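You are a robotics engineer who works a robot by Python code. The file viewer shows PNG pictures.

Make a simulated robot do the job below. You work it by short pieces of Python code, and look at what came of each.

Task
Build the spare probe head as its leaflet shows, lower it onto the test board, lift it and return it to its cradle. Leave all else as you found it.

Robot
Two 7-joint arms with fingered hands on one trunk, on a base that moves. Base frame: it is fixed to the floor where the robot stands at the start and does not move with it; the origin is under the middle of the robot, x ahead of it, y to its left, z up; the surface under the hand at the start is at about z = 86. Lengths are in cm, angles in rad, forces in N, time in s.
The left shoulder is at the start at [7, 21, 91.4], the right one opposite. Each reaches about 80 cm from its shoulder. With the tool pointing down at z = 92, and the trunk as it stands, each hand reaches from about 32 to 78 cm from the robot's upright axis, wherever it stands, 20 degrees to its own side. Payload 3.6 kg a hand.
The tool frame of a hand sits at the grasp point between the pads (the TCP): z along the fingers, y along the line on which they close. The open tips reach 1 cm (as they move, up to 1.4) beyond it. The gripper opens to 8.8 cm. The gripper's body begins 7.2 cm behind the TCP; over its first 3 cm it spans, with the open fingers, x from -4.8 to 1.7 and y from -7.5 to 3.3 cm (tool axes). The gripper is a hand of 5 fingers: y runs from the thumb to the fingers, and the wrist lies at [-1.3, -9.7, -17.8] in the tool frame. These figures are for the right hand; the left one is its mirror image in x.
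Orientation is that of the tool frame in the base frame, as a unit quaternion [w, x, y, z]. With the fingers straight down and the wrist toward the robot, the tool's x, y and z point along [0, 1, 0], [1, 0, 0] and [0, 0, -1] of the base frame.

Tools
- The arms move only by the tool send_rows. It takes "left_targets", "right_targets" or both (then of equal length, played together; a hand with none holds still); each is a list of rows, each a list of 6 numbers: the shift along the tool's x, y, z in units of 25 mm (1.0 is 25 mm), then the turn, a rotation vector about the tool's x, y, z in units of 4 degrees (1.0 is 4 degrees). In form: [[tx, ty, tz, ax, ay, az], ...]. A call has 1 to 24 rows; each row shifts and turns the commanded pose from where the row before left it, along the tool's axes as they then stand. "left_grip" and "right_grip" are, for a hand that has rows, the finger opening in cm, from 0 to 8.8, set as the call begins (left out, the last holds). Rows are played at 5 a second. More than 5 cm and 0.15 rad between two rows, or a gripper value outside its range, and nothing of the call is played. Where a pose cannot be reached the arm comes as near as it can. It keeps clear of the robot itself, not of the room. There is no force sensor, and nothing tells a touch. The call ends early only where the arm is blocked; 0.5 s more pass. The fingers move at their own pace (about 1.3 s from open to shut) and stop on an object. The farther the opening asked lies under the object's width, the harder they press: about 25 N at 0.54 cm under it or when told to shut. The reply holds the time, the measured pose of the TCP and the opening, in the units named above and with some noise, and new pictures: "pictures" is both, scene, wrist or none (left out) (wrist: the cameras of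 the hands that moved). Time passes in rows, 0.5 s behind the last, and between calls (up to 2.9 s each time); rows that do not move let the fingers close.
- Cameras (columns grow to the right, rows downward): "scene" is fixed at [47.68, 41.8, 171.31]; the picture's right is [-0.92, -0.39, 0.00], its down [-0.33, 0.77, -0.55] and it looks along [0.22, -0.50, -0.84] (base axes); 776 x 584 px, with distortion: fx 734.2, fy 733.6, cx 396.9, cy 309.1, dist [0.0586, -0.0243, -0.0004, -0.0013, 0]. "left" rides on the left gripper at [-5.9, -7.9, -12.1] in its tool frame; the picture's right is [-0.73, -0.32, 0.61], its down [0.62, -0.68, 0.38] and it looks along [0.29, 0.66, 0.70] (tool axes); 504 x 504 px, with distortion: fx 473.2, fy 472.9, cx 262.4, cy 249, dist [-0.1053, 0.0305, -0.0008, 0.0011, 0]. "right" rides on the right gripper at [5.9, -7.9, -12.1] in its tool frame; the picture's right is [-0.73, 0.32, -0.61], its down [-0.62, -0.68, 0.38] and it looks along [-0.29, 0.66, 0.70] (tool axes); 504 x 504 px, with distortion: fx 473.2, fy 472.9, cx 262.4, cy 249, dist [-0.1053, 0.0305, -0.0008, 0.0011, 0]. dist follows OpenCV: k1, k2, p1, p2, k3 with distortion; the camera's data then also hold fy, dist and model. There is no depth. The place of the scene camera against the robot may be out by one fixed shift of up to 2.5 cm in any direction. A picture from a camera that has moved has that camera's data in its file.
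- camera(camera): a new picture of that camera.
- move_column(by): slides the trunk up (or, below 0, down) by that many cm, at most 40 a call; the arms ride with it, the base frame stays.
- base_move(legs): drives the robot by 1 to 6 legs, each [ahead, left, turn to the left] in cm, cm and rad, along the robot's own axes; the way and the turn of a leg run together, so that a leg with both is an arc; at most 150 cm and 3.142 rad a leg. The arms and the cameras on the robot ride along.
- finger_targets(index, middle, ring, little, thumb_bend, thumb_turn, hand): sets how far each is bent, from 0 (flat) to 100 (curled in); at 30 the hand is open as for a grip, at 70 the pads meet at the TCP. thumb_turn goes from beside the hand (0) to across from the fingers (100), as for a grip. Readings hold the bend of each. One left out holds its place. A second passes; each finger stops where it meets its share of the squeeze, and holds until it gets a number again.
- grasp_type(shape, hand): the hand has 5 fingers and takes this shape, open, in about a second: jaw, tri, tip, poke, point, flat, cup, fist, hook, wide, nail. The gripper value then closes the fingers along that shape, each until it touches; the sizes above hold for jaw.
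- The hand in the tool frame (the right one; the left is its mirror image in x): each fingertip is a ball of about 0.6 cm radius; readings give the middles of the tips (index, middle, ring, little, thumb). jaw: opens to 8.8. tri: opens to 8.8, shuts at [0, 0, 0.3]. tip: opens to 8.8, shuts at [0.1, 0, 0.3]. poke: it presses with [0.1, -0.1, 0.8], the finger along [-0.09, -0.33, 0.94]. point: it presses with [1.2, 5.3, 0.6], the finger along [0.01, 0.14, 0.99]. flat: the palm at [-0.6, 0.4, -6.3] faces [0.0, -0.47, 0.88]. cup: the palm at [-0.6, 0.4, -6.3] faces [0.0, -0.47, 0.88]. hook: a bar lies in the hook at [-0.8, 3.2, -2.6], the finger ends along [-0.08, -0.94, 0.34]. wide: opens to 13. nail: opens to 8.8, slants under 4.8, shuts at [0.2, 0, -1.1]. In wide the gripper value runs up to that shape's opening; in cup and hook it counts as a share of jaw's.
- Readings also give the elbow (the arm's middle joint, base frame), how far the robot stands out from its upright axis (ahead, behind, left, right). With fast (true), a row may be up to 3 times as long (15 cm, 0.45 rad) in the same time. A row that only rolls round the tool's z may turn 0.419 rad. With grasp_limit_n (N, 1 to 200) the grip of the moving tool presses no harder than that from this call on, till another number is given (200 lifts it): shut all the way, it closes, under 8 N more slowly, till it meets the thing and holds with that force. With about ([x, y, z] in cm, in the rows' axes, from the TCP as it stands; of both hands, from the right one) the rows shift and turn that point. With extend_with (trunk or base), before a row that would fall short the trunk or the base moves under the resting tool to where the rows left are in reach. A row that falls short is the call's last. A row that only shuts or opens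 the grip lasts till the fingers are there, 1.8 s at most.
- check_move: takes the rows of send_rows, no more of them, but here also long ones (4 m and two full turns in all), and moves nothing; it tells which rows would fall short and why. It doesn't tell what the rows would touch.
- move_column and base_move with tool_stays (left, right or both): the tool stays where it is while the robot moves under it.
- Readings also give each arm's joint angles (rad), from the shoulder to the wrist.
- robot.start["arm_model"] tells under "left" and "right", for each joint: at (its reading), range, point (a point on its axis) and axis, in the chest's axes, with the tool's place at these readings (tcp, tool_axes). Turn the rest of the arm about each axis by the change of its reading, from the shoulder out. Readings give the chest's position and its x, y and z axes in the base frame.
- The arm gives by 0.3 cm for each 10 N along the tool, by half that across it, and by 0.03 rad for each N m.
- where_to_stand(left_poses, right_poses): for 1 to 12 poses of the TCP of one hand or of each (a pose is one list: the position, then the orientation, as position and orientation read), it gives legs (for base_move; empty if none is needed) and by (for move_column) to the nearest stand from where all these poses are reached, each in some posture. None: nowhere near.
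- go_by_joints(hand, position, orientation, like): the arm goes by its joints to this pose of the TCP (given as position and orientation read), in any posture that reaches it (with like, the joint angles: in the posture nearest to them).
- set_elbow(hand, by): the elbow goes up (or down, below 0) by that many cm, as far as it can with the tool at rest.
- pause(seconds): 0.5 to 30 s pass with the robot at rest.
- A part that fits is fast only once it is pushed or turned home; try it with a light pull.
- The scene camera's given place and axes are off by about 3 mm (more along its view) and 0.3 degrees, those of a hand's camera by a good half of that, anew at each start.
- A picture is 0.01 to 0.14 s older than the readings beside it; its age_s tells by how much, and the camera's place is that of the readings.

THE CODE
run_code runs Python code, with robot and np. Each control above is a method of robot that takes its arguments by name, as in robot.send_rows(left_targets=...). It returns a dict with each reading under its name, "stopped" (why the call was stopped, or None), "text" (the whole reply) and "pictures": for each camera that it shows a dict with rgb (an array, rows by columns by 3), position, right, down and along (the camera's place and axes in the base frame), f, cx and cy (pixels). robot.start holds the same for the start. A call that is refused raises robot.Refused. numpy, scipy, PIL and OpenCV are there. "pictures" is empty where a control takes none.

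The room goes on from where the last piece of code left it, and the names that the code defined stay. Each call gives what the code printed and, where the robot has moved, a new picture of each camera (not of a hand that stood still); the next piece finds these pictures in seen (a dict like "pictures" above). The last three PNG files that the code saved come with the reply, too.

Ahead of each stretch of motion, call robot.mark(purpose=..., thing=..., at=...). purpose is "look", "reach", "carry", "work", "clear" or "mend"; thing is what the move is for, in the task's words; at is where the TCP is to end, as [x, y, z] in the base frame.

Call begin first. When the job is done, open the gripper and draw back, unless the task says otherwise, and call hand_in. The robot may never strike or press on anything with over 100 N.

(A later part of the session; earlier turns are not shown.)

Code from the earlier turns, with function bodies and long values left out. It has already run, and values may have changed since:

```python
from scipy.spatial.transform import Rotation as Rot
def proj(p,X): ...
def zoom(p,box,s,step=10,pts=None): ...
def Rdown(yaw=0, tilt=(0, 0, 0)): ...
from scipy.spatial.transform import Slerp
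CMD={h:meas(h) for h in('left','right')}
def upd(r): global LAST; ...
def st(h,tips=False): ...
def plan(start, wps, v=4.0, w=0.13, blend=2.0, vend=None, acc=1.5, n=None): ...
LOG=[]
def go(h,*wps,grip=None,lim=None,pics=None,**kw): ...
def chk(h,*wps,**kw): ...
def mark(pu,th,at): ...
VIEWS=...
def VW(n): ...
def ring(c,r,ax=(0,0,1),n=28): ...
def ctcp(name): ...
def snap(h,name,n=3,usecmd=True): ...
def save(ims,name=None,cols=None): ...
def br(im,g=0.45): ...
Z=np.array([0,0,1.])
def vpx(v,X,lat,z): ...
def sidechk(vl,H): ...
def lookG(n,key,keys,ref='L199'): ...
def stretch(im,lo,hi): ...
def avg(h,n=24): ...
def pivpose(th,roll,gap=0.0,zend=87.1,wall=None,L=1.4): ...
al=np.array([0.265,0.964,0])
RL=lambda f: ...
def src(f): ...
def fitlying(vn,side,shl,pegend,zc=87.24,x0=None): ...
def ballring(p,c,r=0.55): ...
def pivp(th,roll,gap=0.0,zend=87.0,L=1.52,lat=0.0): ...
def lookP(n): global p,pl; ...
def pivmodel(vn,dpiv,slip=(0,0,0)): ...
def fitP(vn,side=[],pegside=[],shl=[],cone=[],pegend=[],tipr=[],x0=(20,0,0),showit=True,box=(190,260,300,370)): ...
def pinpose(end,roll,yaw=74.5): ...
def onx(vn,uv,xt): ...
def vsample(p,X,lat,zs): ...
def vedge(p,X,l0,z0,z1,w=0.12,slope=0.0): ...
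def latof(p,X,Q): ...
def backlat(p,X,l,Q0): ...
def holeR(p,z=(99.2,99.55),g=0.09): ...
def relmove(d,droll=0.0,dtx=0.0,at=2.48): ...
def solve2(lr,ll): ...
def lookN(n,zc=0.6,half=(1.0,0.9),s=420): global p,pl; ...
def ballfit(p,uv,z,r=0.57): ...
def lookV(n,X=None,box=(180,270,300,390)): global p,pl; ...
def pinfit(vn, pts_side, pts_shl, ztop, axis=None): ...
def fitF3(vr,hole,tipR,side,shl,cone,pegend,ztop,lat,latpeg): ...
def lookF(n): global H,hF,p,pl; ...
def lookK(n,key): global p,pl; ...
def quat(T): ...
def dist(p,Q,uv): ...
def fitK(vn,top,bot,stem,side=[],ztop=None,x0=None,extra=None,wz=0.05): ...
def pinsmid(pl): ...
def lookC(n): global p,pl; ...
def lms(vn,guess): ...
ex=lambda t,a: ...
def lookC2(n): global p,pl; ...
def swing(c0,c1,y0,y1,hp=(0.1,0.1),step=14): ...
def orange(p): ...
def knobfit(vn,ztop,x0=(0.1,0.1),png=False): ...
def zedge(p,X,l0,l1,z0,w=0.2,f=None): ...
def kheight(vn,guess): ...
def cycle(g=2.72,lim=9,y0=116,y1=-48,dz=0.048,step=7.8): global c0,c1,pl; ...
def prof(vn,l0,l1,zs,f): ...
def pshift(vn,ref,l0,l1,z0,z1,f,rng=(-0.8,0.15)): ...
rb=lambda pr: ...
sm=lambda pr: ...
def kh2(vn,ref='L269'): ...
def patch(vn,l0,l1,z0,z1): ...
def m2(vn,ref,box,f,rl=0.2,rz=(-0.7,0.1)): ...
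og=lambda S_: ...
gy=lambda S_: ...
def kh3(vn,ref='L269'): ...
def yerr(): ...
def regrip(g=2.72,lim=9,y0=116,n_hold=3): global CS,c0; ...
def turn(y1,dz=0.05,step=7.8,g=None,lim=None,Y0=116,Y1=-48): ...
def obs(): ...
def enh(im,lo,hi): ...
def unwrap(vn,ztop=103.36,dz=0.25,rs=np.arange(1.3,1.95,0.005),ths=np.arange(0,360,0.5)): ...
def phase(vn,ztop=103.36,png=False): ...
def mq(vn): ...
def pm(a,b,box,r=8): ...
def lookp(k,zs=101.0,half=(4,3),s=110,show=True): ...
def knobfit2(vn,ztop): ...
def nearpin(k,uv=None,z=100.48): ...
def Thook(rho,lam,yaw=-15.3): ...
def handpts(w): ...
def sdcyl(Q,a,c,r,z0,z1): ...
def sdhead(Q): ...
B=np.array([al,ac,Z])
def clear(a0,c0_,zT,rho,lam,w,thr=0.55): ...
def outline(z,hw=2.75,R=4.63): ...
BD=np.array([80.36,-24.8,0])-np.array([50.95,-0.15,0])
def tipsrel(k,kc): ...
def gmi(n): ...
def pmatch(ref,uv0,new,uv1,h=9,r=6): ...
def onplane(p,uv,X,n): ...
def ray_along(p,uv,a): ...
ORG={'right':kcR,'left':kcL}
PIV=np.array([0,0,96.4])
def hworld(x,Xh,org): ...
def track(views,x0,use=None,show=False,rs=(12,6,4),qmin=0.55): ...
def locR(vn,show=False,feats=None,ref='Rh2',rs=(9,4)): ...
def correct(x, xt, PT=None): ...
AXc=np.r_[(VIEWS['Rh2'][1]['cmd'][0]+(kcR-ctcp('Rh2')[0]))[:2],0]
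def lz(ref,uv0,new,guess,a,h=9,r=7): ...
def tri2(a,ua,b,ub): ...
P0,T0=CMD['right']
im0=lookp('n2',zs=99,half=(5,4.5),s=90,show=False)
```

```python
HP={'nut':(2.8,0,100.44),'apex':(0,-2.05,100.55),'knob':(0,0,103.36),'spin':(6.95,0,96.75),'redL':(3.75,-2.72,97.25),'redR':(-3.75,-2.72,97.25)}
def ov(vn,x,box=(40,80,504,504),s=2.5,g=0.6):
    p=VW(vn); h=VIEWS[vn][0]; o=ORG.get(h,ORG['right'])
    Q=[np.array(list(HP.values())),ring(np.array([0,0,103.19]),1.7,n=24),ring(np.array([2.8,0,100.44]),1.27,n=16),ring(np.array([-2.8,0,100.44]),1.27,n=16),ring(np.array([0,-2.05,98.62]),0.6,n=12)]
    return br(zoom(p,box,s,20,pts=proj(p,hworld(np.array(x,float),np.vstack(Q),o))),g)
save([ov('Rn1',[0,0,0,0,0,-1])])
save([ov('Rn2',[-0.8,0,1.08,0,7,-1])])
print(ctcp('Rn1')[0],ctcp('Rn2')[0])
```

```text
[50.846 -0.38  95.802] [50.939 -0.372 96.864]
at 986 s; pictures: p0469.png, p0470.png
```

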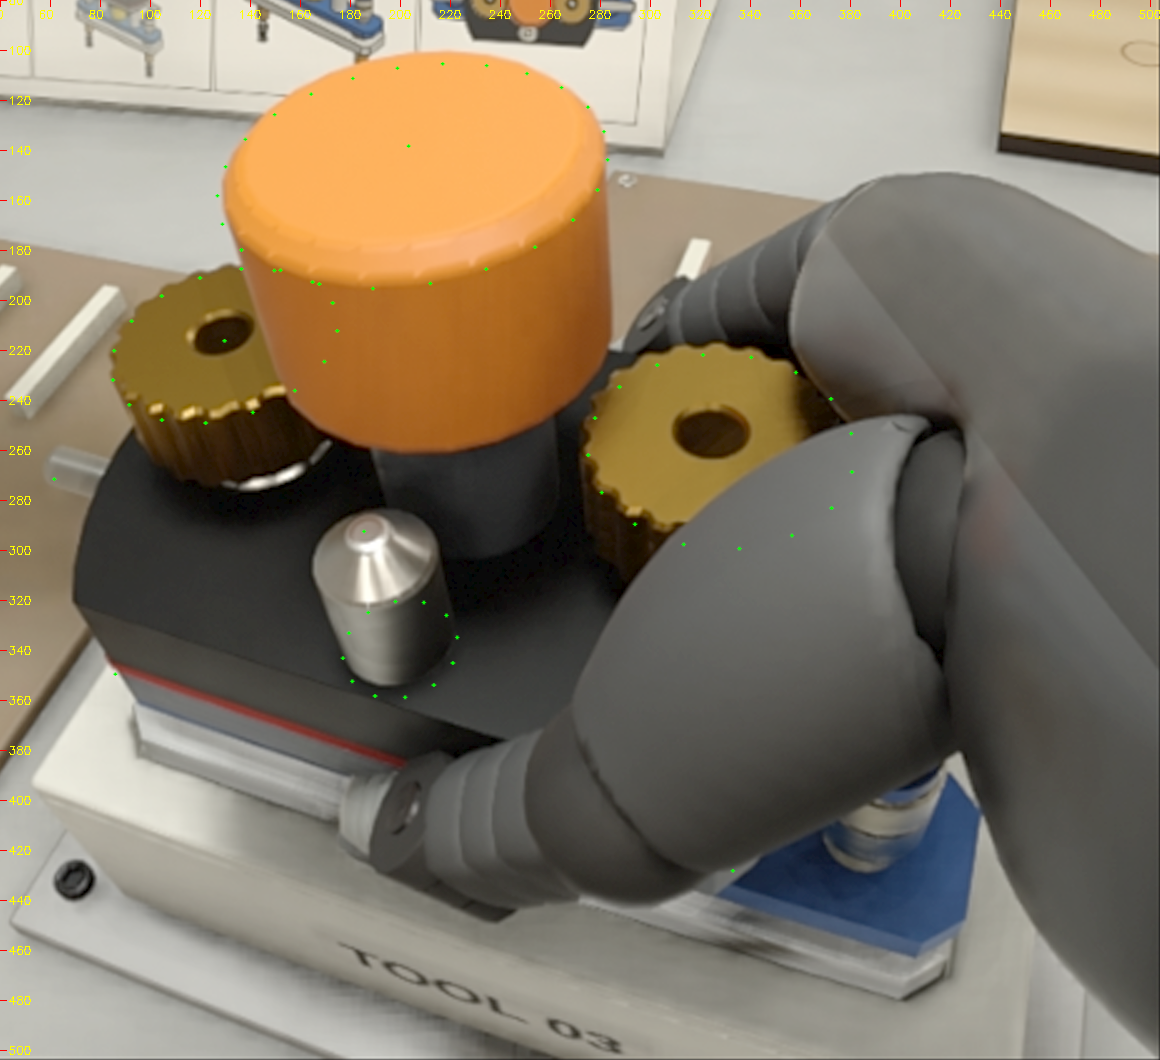

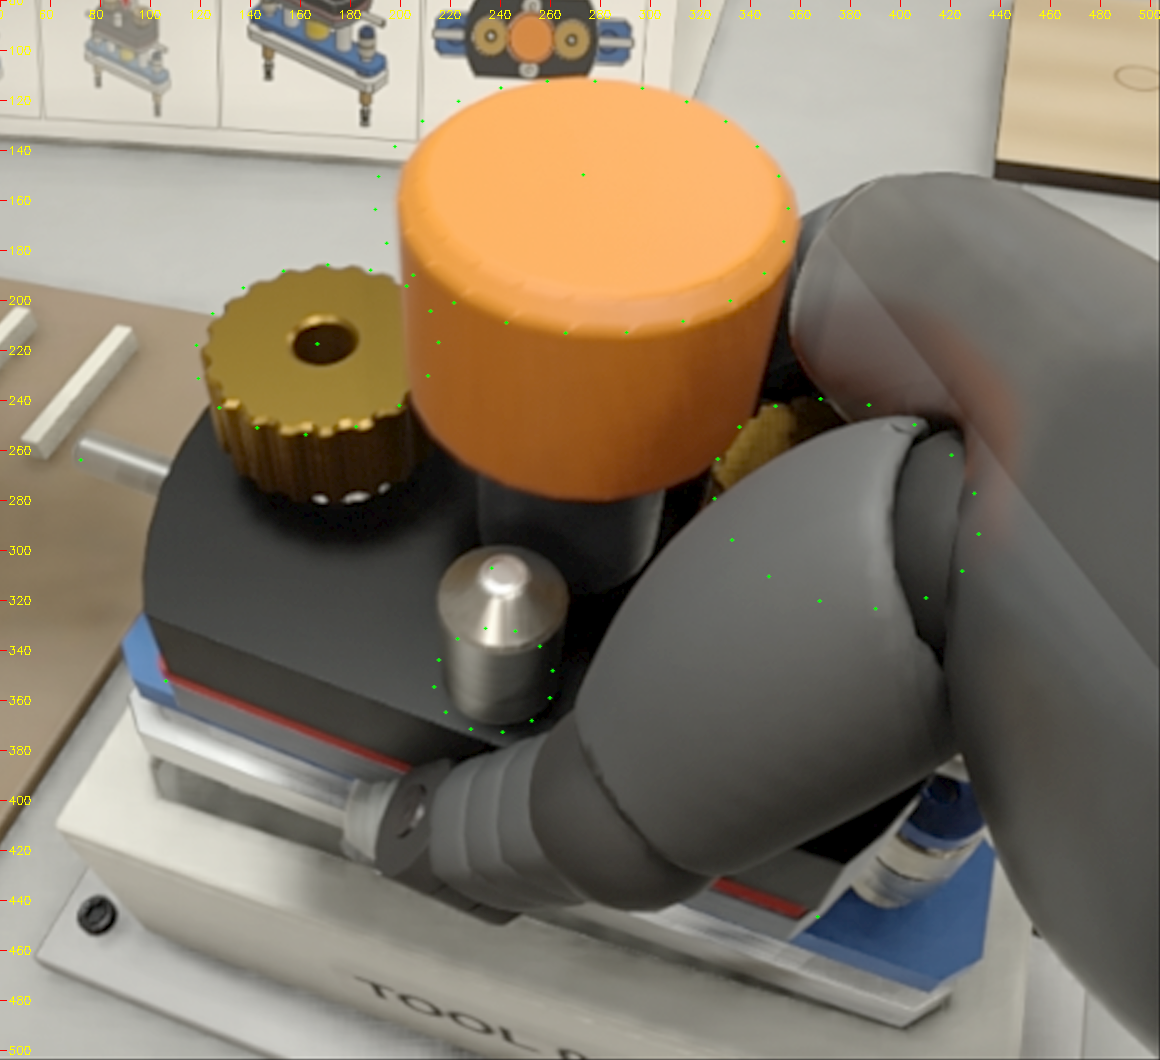

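```python
mark('mend','probe head',P0)
go('right',(P0,T0),v=0.3)
im0=lookp('n3',zs=99,half=(5,4.5),s=90,show=False)
print(track(['Ln3'],[0,0,0,0,0,0],rs=(20,12,6,4)))
save([im0])
# fingertip paths seen so far
import collections
rows=[]
for h,c,L in LOG:
    if h=='right' and 'right_fingertips' in L:
        rows.append((L['right_gripper_width'],L['right_bend'],L['right_fingertips'],L['time']))
print(len(rows))
seen_=set()
for w,b,t,tt in rows:
    key=(round(w*2),round(b[1]/10),round(b[2]/10))
    if key in seen_: continue
    seen_.add(key); print(round(tt),w,b,t[0],t[1],t[4])
```

```text
right t 987.8 p [50.51 -0.31 95.9 ] yaw -14.8 err [-0.36  0.04  0.19] rot [-1.11  0.88  0.54] w 3.77 q [1.974, 0.703, -1.941, 2.478, 0.682, -1.103, 2.642] cz 107.54
  tips [[0.53, 2.49, 0.39], [-0.98, 1.8, 0.41], [-2.45, 6.02, -0.42], [-3.78, 5.3, -1.85], [0.39, -2.78, 0.39]] bend [52.0, 59.0, 22.0, 21.0, 42.0, 97.0]
(array([-0.02, -0.19,  0.07,  2.78, -0.28, -0.91]), 14, 0.64)
306
232 7.15 [37.0, 37.0, 37.0, 37.0, 38.0, 98.0] [0.5, 4.21, 0.26] [-0.91, 4.13, 0.28] [0.14, -4.31, 0.22]
233 5.23 [46.0, 46.0, 47.0, 52.0, 46.0, 99.0] [0.5, 3.12, 0.27] [-0.91, 3.09, 0.47] [0.04, -3.29, 0.3]
242 7.62 [35.0, 35.0, 36.0, 36.0, 36.0, 98.0] [0.46, 4.47, 0.33] [-0.86, 4.44, 0.41] [-0.03, -4.44, 0.19]
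265 3.46 [69.0, 93.0, 95.0, 96.0, 39.0, 100.0] [0.08, 1.91, -1.12] [-0.73, -0.37, -4.02] [0.07, -2.68, -1.07]
266 2.86 [68.0, 93.0, 95.0, 96.0, 49.0, 100.0] [0.25, 1.97, -1.08] [-0.76, -0.29, -3.9] [0.12, -2.18, -1.17]
269 1.15 [73.0, 97.0, 98.0, 99.0, 50.0, 100.0] [0.29, 0.94, -0.98] [-0.78, -0.32, -4.48] [0.16, -1.49, -1.08]
285 1.39 [73.0, 95.0, 97.0, 97.0, 50.0, 100.0] [0.34, 1.16, -1.09] [-0.78, -0.25, -4.18] [0.16, -1.54, -1.28]
300 3.78 [52.0, 53.0, 95.0, 96.0, 54.0, 100.0] [0.72, 2.55, 0.28] [-0.67, 2.54, 0.22] [0.02, -2.53, 0.34]
303 2.0 [62.0, 61.0, 98.0, 100.0, 61.0, 100.0] [0.72, 1.49, 0.25] [-0.67, 1.62, 0.3] [-0.02, -1.57, 0.19]
318 3.47 [54.0, 53.0, 95.0, 96.0, 54.0, 100.0] [0.73, 2.35, 0.3] [-0.69, 2.33, 0.32] [-0.02, -2.43, 0.34]
409 1.28 [67.0, 67.0, 99.0, 100.0, 64.0, 98.0] [0.76, 1.13, 0.28] [-0.82, 1.13, 0.29] [0.7, -0.39, 0.01]
411 1.73 [62.0, 63.0, 95.0, 96.0, 61.0, 100.0] [0.66, 1.43, 0.38] [-0.79, 1.41, 0.27] [-0.04, -1.48, 0.25]
525 3.43 [54.0, 55.0, 96.0, 97.0, 53.0, 100.0] [0.85, 2.31, 0.25] [-0.65, 2.35, 0.3] [0.1, -2.47, 0.24]
529 3.11 [57.0, 55.0, 100.0, 100.0, 58.0, 100.0] [0.76, 2.08, 0.34] [-0.81, 2.23, 0.28] [-0.12, -2.2, 0.28]
557 0.96 [70.0, 69.0, 100.0, 100.0, 74.0, 97.0] [0.55, 0.78, 0.19] [-0.8, 0.93, 0.18] [0.85, 0.33, -0.25]
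591 0.55 [68.0, 67.0, 100.0, 100.0, 67.0, 100.0] [0.71, 0.83, 0.29] [-0.82, 0.88, 0.37] [0.04, -1.01, 0.25]
619 0.12 [70.0, 68.0, 95.0, 96.0, 69.0, 100.0] [0.71, 0.62, 0.25] [-0.67, 0.67, 0.36] [-0.03, -0.78, 0.29]
640 2.59 [71.0, 93.0, 95.0, 97.0, 50.0, 100.0] [0.18, 1.7, -1.03] [-0.63, -0.35, -4.0] [0.13, -2.04, -1.24]
646 0.69 [74.0, 99.0, 100.0, 100.0, 50.0, 100.0] [0.32, 0.7, -0.95] [-0.71, -0.23, -4.62] [0.21, -1.21, -1.21]
659 1.91 [71.0, 93.0, 96.0, 98.0, 50.0, 100.0] [0.15, 1.63, -0.99] [-0.74, -0.31, -3.97] [0.14, -1.55, -1.18]
673 2.65 [58.0, 58.0, 95.0, 96.0, 58.0, 100.0] [0.69, 1.84, 0.31] [-0.84, 1.91, 0.26] [0.02, -1.88, 0.15]
678 1.12 [64.0, 64.0, 95.0, 96.0, 65.0, 100.0] [0.72, 1.22, 0.46] [-0.67, 1.23, 0.23] [-0.04, -1.38, 0.27]
701 0.0 [71.0, 92.0, 95.0, 96.0, 100.0, 100.0] [0.18, 0.0, 0.3] [-0.78, -0.3, -3.79] [0.55, -0.28, -3.36]
731 4.73 [48.0, 49.0, 95.0, 96.0, 49.0, 100.0] [0.79, 2.94, 0.27] [-0.84, 2.91, 0.43] [0.01, -3.15, 0.14]
874 4.92 [48.0, 48.0, 95.0, 96.0, 48.0, 100.0] [0.62, 2.92, 0.43] [-0.71, 3.02, 0.34] [0.1, -3.11, 0.28]
886 6.13 [44.0, 43.0, 42.0, 41.0, 42.0, 98.0] [0.45, 3.5, 0.45] [-0.91, 3.47, 0.31] [0.24, -3.59, 0.3]
893 4.64 [48.0, 50.0, 47.0, 49.0, 49.0, 99.0] [0.47, 3.1, 0.31] [-1.02, 2.89, 0.31] [0.08, -3.21, 0.18]
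902 4.15 [52.0, 49.0, 49.0, 49.0, 51.0, 100.0] [0.5, 2.51, 0.34] [-1.01, 2.87, 0.29] [0.12, -2.59, 0.13]
906 3.31 [55.0, 55.0, 55.0, 55.0, 56.0, 100.0] [0.53, 2.25, 0.24] [-0.94, 2.3, 0.33] [-0.03, -2.3, 0.27]
907 3.19 [57.0, 57.0, 56.0, 56.0, 55.0, 100.0] [0.51, 2.05, 0.32] [-0.89, 2.07, 0.34] [-0.02, -2.32, 0.2]
910 3.39 [54.0, 54.0, 54.0, 55.0, 53.0, 100.0] [0.52, 2.31, 0.34] [-0.89, 2.29, 0.44] [0.03, -2.31, 0.17]
913 3.62 [54.0, 52.0, 55.0, 55.0, 54.0, 100.0] [0.5, 2.3, 0.29] [-0.91, 2.51, 0.44] [0.02, -2.35, 0.33]
915 3.44 [55.0, 55.0, 54.0, 54.0, 54.0, 100.0] [0.4, 2.36, 0.32] [-0.95, 2.3, 0.29] [0.02, -2.35, 0.33]
918 2.62 [59.0, 59.0, 63.0, 63.0, 58.0, 100.0] [0.5, 1.77, 0.31] [-0.85, 1.88, 0.23] [0.03, -1.9, 0.22]
928 5.49 [45.0, 44.0, 44.0, 46.0, 46.0, 99.0] [0.47, 3.42, 0.29] [-0.93, 3.54, 0.27] [-0.03, -3.46, 0.28]
940 7.98 [32.0, 31.0, 31.0, 31.0, 35.0, 97.0] [0.44, 4.77, 0.27] [-0.87, 4.81, 0.31] [0.04, -4.99, 0.1]
952 4.4 [50.0, 53.0, 31.0, 31.0, 48.0, 98.0] [0.52, 2.85, 0.32] [-0.9, 2.4, 0.34] [0.22, -3.08, 0.27]
958 7.67 [34.0, 35.0, 30.0, 31.0, 35.0, 97.0] [0.52, 4.47, 0.45] [-1.01, 4.53, 0.28] [0.0, -4.64, 0.22]
968 6.63 [38.0, 42.0, 22.0, 21.0, 44.0, 98.0] [0.53, 4.17, 0.31] [-0.9, 3.68, 0.28] [0.08, -3.91, 0.31]
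981 3.83 [50.0, 58.0, 22.0, 21.0, 45.0, 98.0] [0.56, 2.61, 0.49] [-0.98, 1.8, 0.41] [0.17, -2.75, 0.25]
at 989 s; pictures: scene, right, p0471.png
```

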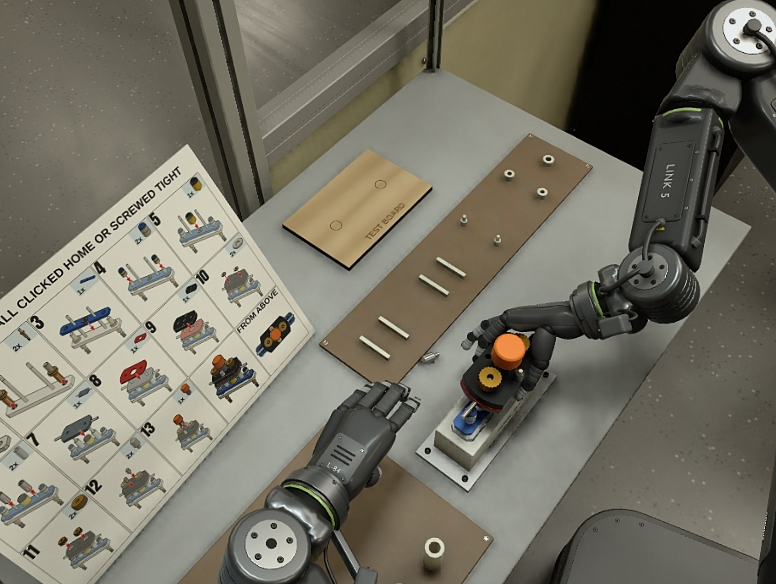

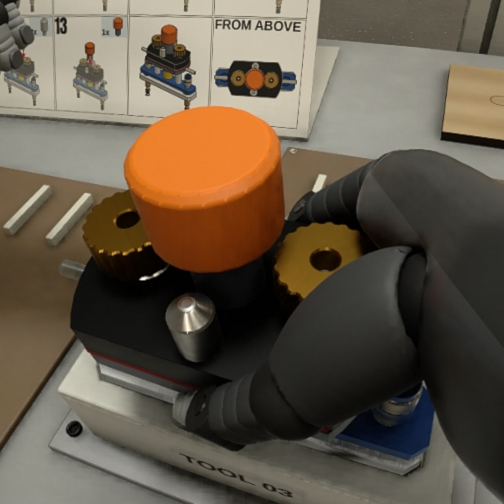

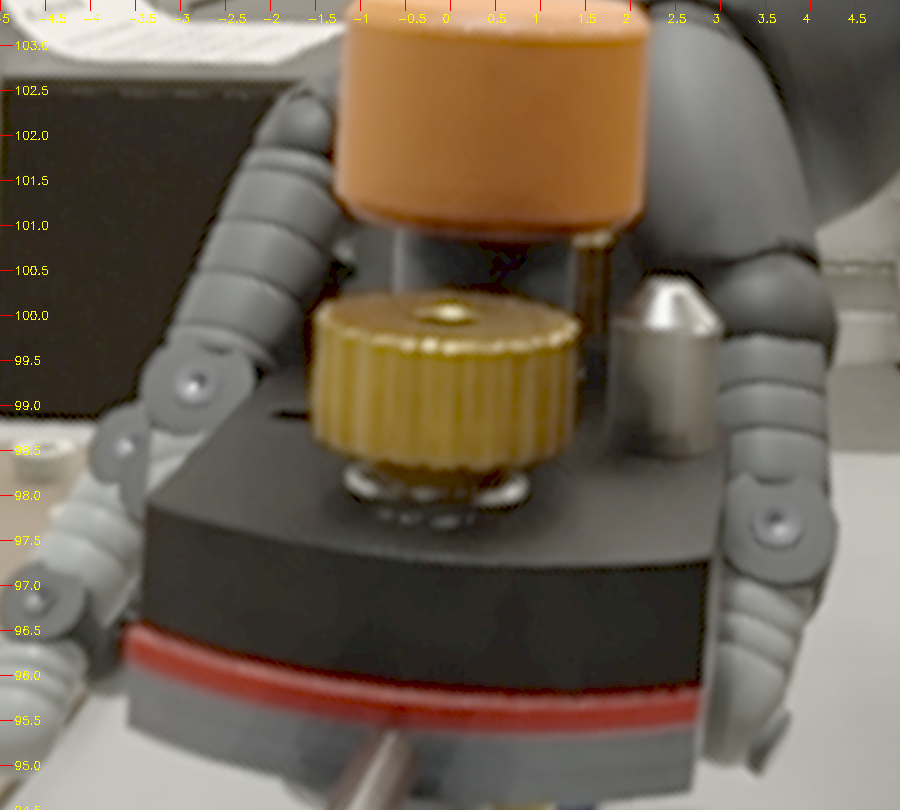

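```python
def handpts2(ys):
    # ys: tip distance of index, middle, ring, little, thumb
    H={}
    for nm,y in zip(('index','middle','ring','little','thumb'),ys):
        h=handpts(2*(y-0.6))
        for k,v in h.items():
            if k.startswith(nm) or (nm=='thumb' and k in('thenar','palm')): H[k]=v
    return H
def clr(P,T,ys,org=None,thr=0.5):
    org=AXc if org is None else org; out=[]
    for nm,c in handpts2(ys).items():
        Q=(P-org+np.array([p for p,r in c])@T.T)@B.T; r=np.array([r for p,r in c])
        for k,d in sdhead(Q).items():
            if (d-r).min()<thr: out.append(f'{nm}-{k} {(d-r).min():.2f}')
    return out
print(B)
TK=Rdown(19.8)@Rot.from_euler('x',-4,degrees=True).as_matrix()
MID=np.array([0.25,0,0.27])
PK=AXc+Z*100.25-TK@MID
print('PK',PK)
for y in (2.75,2.3,2.05,1.85): print(y,clr(PK,TK,(y,6,6,5.3,y)))
print('up .3',clr(PK-Z*0.3,TK,(1.62,6,6,5.3,1.62)))
P0,T0=CMD['right']
w1=(P0-T0[:,2]*3.0+Z*1.0,T0); w2=(AXc+Z*105.5-al*1.5,Rot.from_matrix(T0).as_matrix())
sl=Slerp([0,1],Rot.from_matrix([T0,TK]))
wps=[w1,(AXc+Z*104.6-al*1.8,sl(0.6).as_matrix()),(PK+Z*5.2,TK)]
ps=plan(CMD['right'],wps,v=2.5,w=0.13)
for P,T in ps: print(((P-AXc)@B.T).round(1),clr(P,T,(4.6,6,6,5.3,4.7),thr=0.8))
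chk('right',*wps,(PK,TK),(PK+Z*7,TK),(PK+Z*7+BD,TK),(PK+BD,TK))
```

```text
[[ 0.265  0.964  0.   ]
 [ 0.964 -0.265  0.   ]
 [ 0.     0.     1.   ]]
PK [ 50.965  -0.412 100.519]
2.75 ['indexD-nut 0.45']
2.3 ['indexD-knob 0.25', 'indexD-nut 0.27', 'indexD-pin 0.36', 'thumbD-nut 0.30', 'thumbD-pin 0.40']
2.05 ['indexD-knob 0.08', 'indexD-nut 0.21', 'indexD-pin 0.28', 'thumbD-knob 0.31', 'thumbD-nut 0.22', 'thumbD-pin 0.30']
1.85 ['indexD-knob -0.04', 'indexD-nut 0.17', 'indexD-pin 0.24', 'thumbD-knob 0.16', 'thumbD-nut 0.17', 'thumbD-pin 0.25']
up .3 ['indexM-knob 0.38', 'indexD-knob 0.02', 'indexD-nut 0.15', 'indexD-pin 0.22', 'thumbP-knob 0.48', 'thumbD-knob 0.17', 'thumbD-nut 0.14', 'thumbD-pin 0.21']
[-0.8  0.  96.6] ['thumbP-stack 0.67']
[-1.9  0.1 98.5] []
[ -2.2   0.  100. ] []
[ -2.1   0.  101.2] []
[ -2.    0.  102.5] []
[ -1.9   0.  103.7] []
[ -1.6   0.  104.7] []
[ -1.1   0.1 105.1] []
[ -0.6   0.1 105.4] []
[ -0.3   0.1 105.6] []
[ -0.2   0.1 105.7] []
every row is in reach
right fingertips at the last pose, as now bent (base frame): [[82.8, -23.6, 100.2], [82.5, -25.3, 100.1], [86.9, -25.2, 101.2], [86.7, -26.7, 102.7], [77.8, -25.5, 99.8]]
at 992 s; pictures: scene
```

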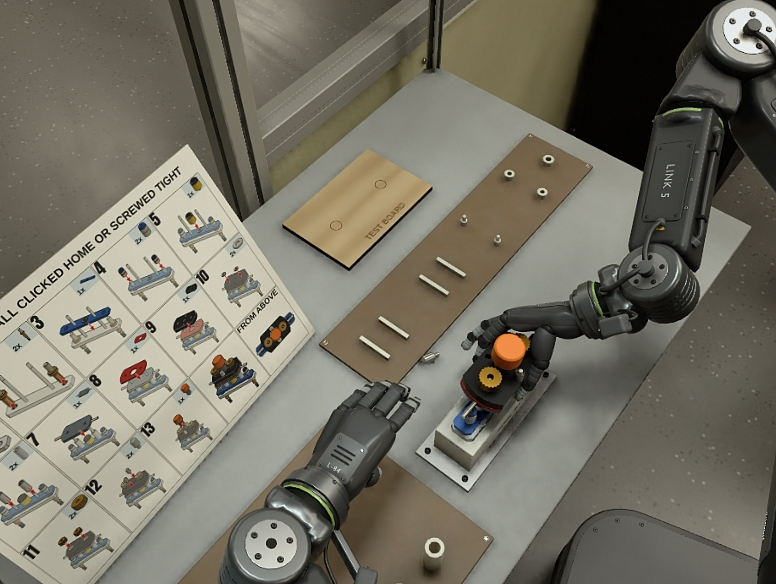

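```python
for lam in (-4,-8,-12):
    T_=Rdown(19.8)@Rot.from_euler('x',lam,degrees=True).as_matrix()
    for zb,y in ((100.2,2.0),(100.0,1.75),(99.85,1.62)):
        print(lam,zb,y,[c for c in clr(AXc+Z*zb-T_@MID,T_,(y,6,6,5.3,y),thr=0.6) if 'knob' in c])
TK=Rdown(19.8)@Rot.from_euler('x',-8,degrees=True).as_matrix()
PK=AXc+Z*100.15-TK@MID
sl=Slerp([0,1],Rot.from_matrix([T0,TK]))
wps=[w1,(AXc+Z*104.6-al*1.8,sl(0.6).as_matrix()),(PK+Z*4.6,TK)]
mark('mend','probe head',PK)
upd(robot.finger_targets(hand='right',index=34,middle=22,thumb_bend=33))
go('right',*wps,v=2.5,w=0.13)
im0=lookp('n4',zs=102,half=(5,4.5),s=90,show=False)
print(track(['Ln4'],[0,0,0,0,0,0]))
print(knobfit('Rn4',103.36,x0=(0.25,-0.3)), TK.T@(AXc+Z*103.36-CMD['right'][0]))
save([im0])
```

```text
-4 100.2 2.0 ['indexD-knob 0.08', 'thumbD-knob 0.30']
-4 100.0 1.75 ['indexM-knob 0.46', 'indexD-knob 0.06', 'thumbP-knob 0.56', 'thumbD-knob 0.23']
-4 99.85 1.62 ['indexM-knob 0.38', 'indexD-knob 0.09', 'thumbP-knob 0.48', 'thumbD-knob 0.22']
-8 100.2 2.0 ['indexM-knob 0.51', 'indexD-knob -0.03', 'thumbD-knob 0.41']
-8 100.0 1.75 ['indexP-knob 0.56', 'indexM-knob 0.37', 'indexD-knob -0.06', 'thumbD-knob 0.35']
-8 99.85 1.62 ['indexP-knob 0.49', 'indexM-knob 0.29', 'indexD-knob -0.04', 'thumbP-knob 0.56', 'thumbD-knob 0.35']
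-12 100.2 2.0 ['indexP-knob 0.55', 'indexM-knob 0.38', 'indexD-knob -0.14', 'thumbD-knob 0.52']
-12 100.0 1.75 ['indexP-knob 0.38', 'indexM-knob 0.26', 'indexD-knob -0.19', 'thumbD-knob 0.47']
-12 99.85 1.62 ['indexP-knob 0.29', 'indexM-knob 0.19', 'indexD-knob -0.18', 'thumbD-knob 0.49']
right t 996.8 p [ 51.12  -0.3  104.73] yaw 20.0 err [ 0.172  0.119 -0.287] rot [-0.04  0.17  0.21] w 7.74 q [2.416, 0.515, -1.911, 2.21, 1.422, -1.045, 1.459] cz 107.53
  tips [[0.5, 4.51, 0.41], [-0.8, 6.06, 0.19], [-2.45, 6.02, -0.42], [-3.78, 5.3, -1.85], [-0.07, -4.66, 0.18]] bend [33.0, 22.0, 22.0, 21.0, 33.0, 98.0]
(array([ 0.04, -0.02,  0.02,  0.5 , -0.11, -0.2 ]), 12, 0.5)
(array([ 0.225, -0.146,  1.498]), 31, 0.71) [ 0.25  -0.193  1.646]
at 997 s; pictures: scene, right, p0472.png
```

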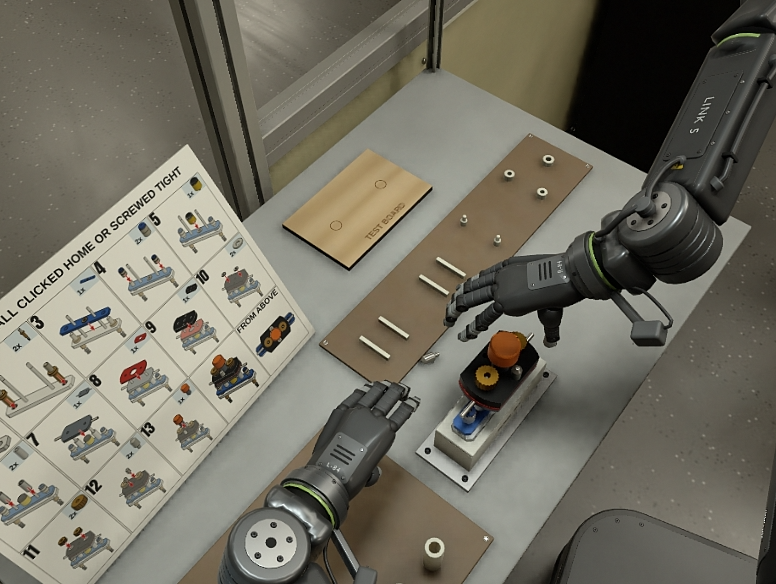

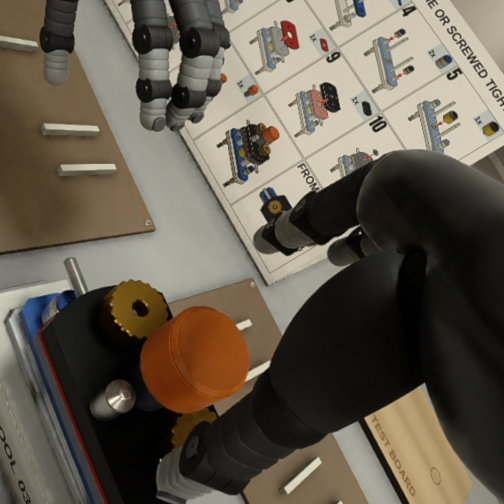

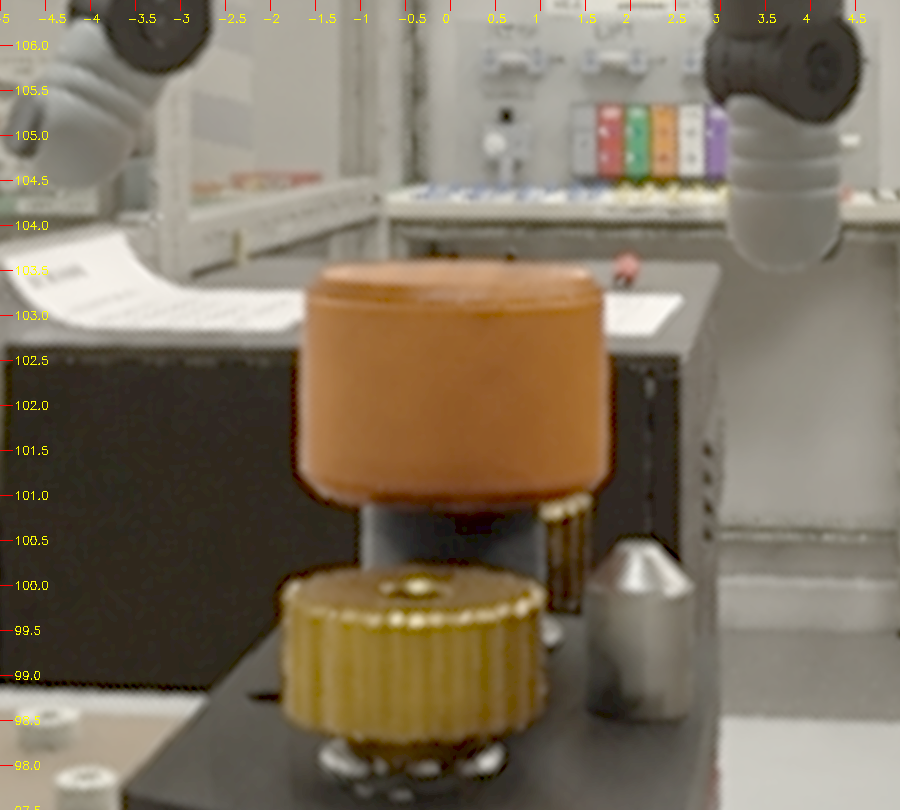

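```python
TK=Rdown(19.8)@Rot.from_euler('x',-5,degrees=True).as_matrix()
PK=AXc+Z*100.2-TK@MID
mark('mend','probe head',PK)
upd(robot.finger_targets(hand='right',index=48,thumb_bend=49))
go('right',(PK,TK),v=1.5)
im0=lookp('n5',zs=101,half=(4,3.5),s=110,show=False)
kf=knobfit('Rn5',103.36,x0=(0.25,0.2)); print(kf, TK.T@(AXc+Z*103.36-CMD['right'][0]))
Pc,Tc=ctcp('Rn5'); kc=Pc+Tc@kf[0]; print(kc); tipsrel('Rn5',kc)
save([im0]); save([br(zoom(VW('Rn5'),(80,150,420,504),3,20),0.5)])
```

```text
right t 999.8 p [ 51.04  -0.49 100.39] yaw 20.1 err [ 0.079 -0.076 -0.079] rot [-0.2  -0.14  0.33] w 4.54 q [2.349, 0.489, -1.972, 2.241, 1.333, -1.018, 1.527] cz 107.42
  tips [[0.45, 2.96, 0.24], [-0.8, 6.06, 0.19], [-2.45, 6.02, -0.42], [-3.78, 5.3, -1.85], [0.39, -2.92, 0.34]] bend [48.0, 22.0, 22.0, 21.0, 60.0, 97.0]
(array([ 0.375,  0.37 , -2.918]), 27, 0.45) [ 0.25   0.275 -2.878]
[ 51.013  -0.102 103.36 ]
index along 1.71 across 2.29 z 100.44
middle along 2.48 across 5.53 z 100.77
ring along 1.08 across 6.40 z 101.37
little along -0.49 across 6.49 z 102.74
thumb along -1.72 across -2.44 z 99.83
at 1000 s; pictures: scene, right, p0473.png, p0474.png
```

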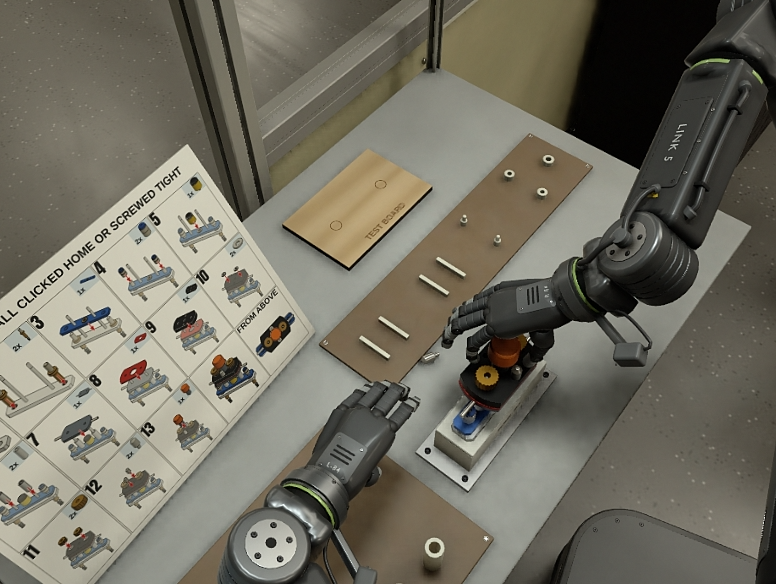

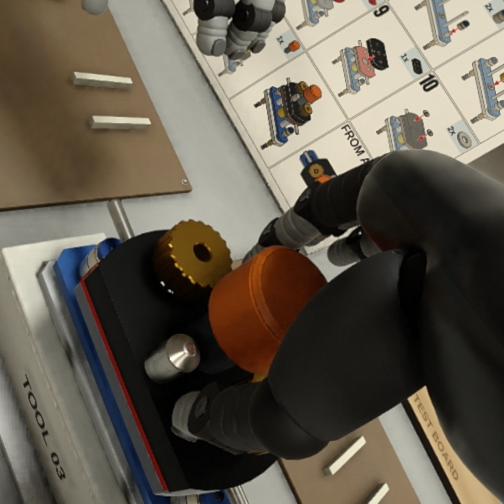

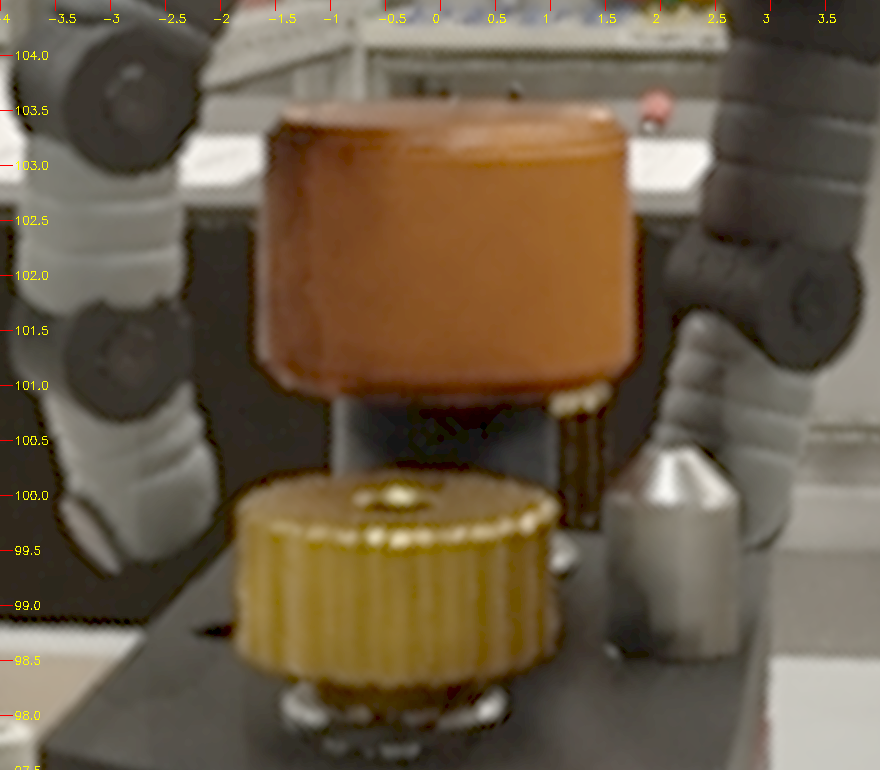

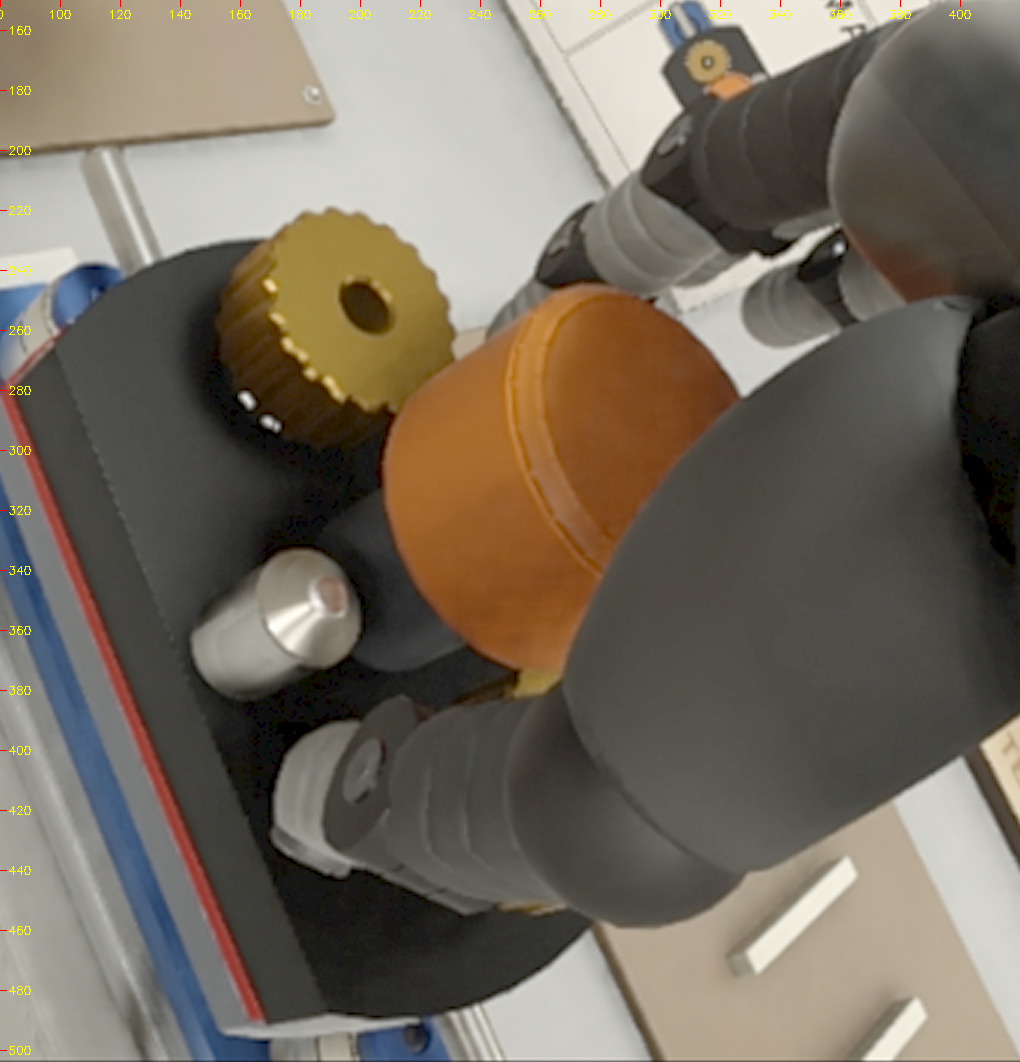

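```python
mark('mend','probe head',PK)
r=upd(robot.finger_targets(hand='right',index=53,thumb_bend=53,thumb_turn=100))
im0=lookp('n6',zs=101,half=(4,3.5),s=110,show=False)
kf=knobfit('Rn6',103.36,x0=(0.35,0.35)); print(kf)
Pc,Tc=ctcp('Rn6'); kc=Pc+Tc@kf[0]; print(kc); tipsrel('Rn6',kc)
save([im0,br(zoom(VW('Rn6'),(100,200,380,480),2.75,20),0.5)])
```

```text
right t 1000.6 p [ 51.04  -0.49 100.39] yaw 20.1 err [ 0.079 -0.076 -0.079] rot [-0.2  -0.14  0.33] w 3.61 q [2.349, 0.489, -1.972, 2.241, 1.333, -1.018, 1.525] cz 107.42
  tips [[0.48, 2.46, 0.28], [-0.8, 6.06, 0.19], [-2.45, 6.02, -0.42], [-3.78, 5.3, -1.85], [0.01, -2.54, 0.28]] bend [53.0, 22.0, 22.0, 21.0, 60.0, 99.0]
(array([ 0.37 ,  0.351, -2.916]), 30, 0.59)
[ 51.001  -0.114 103.36 ]
index along 1.46 across 1.88 z 100.36
middle along 2.49 across 5.54 z 100.77
ring along 1.09 across 6.42 z 101.38
little along -0.48 across 6.50 z 102.74
thumb along -1.80 across -1.91 z 99.92
at 1001 s; pictures: scene, right, p0475.png
```

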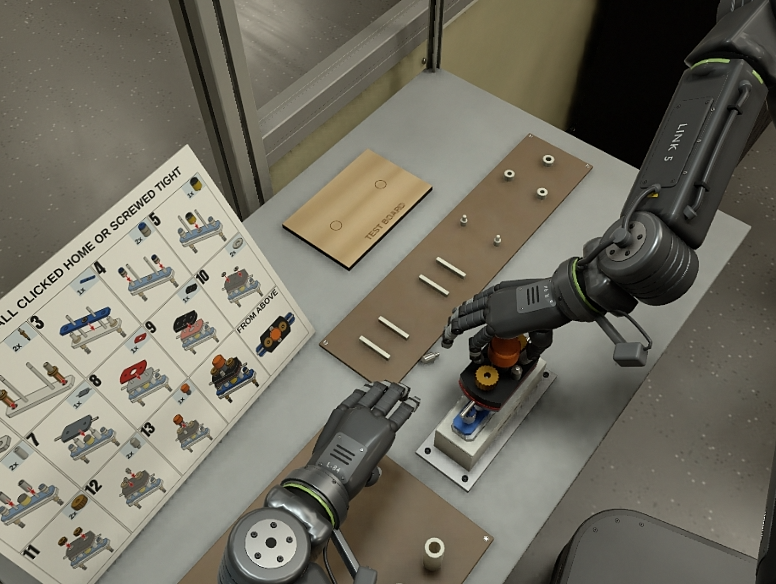

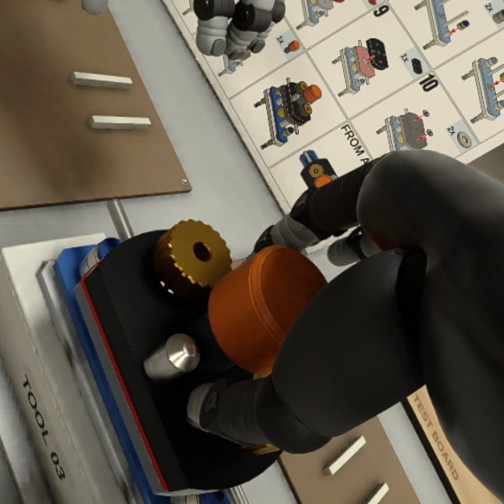

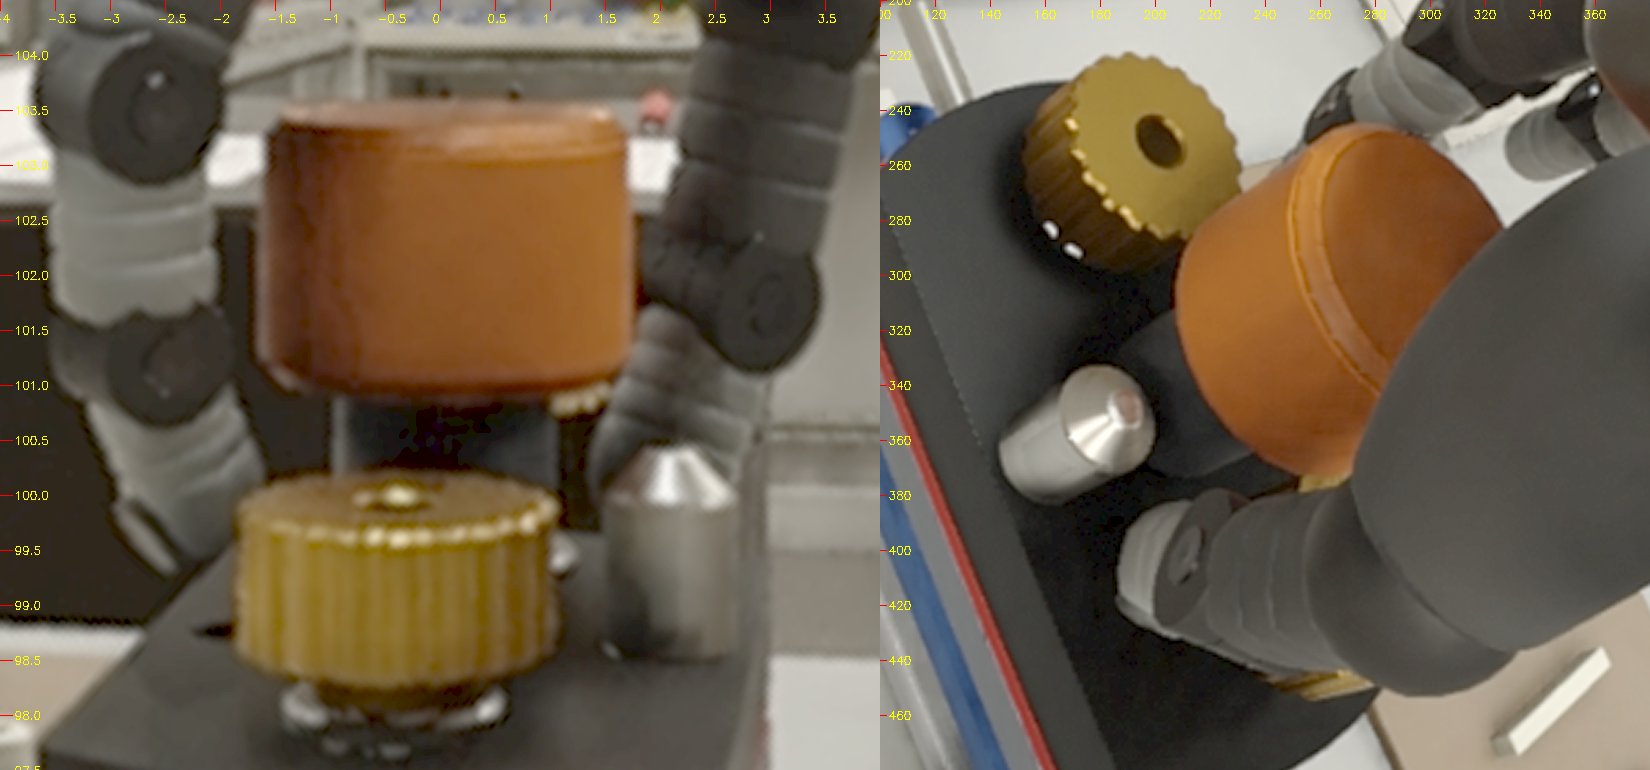

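```python
PK2=PK+0.15*al
mark('mend','probe head',PK2)
go('right',(PK2,TK),v=0.3)
r=upd(robot.finger_targets(hand='right',index=66,thumb_bend=66,thumb_turn=100))
im0=lookp('n7',zs=101,half=(4,3.5),s=110,show=False)
print(track(['Ln7'],[0,0,0,0,0,0]))
kf=knobfit('Rn7',103.36,x0=(0.25,0.35)); print(kf)
Pc,Tc=ctcp('Rn7'); kc=Pc+Tc@kf[0]; print(kc); tipsrel('Rn7',kc)
save([im0,br(zoom(VW('Rn7'),(100,200,380,480),2.75,20),0.5)])
```

```text
right t 1002.5 p [ 50.97  -0.27 100.41] yaw 20.1 err [-0.031 -0.001 -0.059] rot [-0.14 -0.05  0.33] w 1.54 q [2.346, 0.48, -1.97, 2.236, 1.333, -1.019, 1.531] cz 107.42
  tips [[0.62, 1.6, 0.5], [-0.8, 6.06, 0.19], [-2.45, 6.02, -0.42], [-3.78, 5.3, -1.85], [0.03, -1.43, 0.29]] bend [59.0, 22.0, 22.0, 21.0, 66.0, 100.0]
(array([ 0.1 ,  0.06,  0.06, -0.46, -0.22, -0.53]), 11, 0.39)
(array([ 0.079,  0.548, -2.908]), 26, 0.82)
[ 51.225  -0.155 103.36 ]
index along 1.22 across 0.79 z 100.06
middle along 2.61 across 5.21 z 100.76
ring along 1.21 across 6.09 z 101.36
little along -0.36 across 6.17 z 102.73
thumb along -1.02 across -1.35 z 100.00
at 1002 s; pictures: scene, right, p0476.png
```

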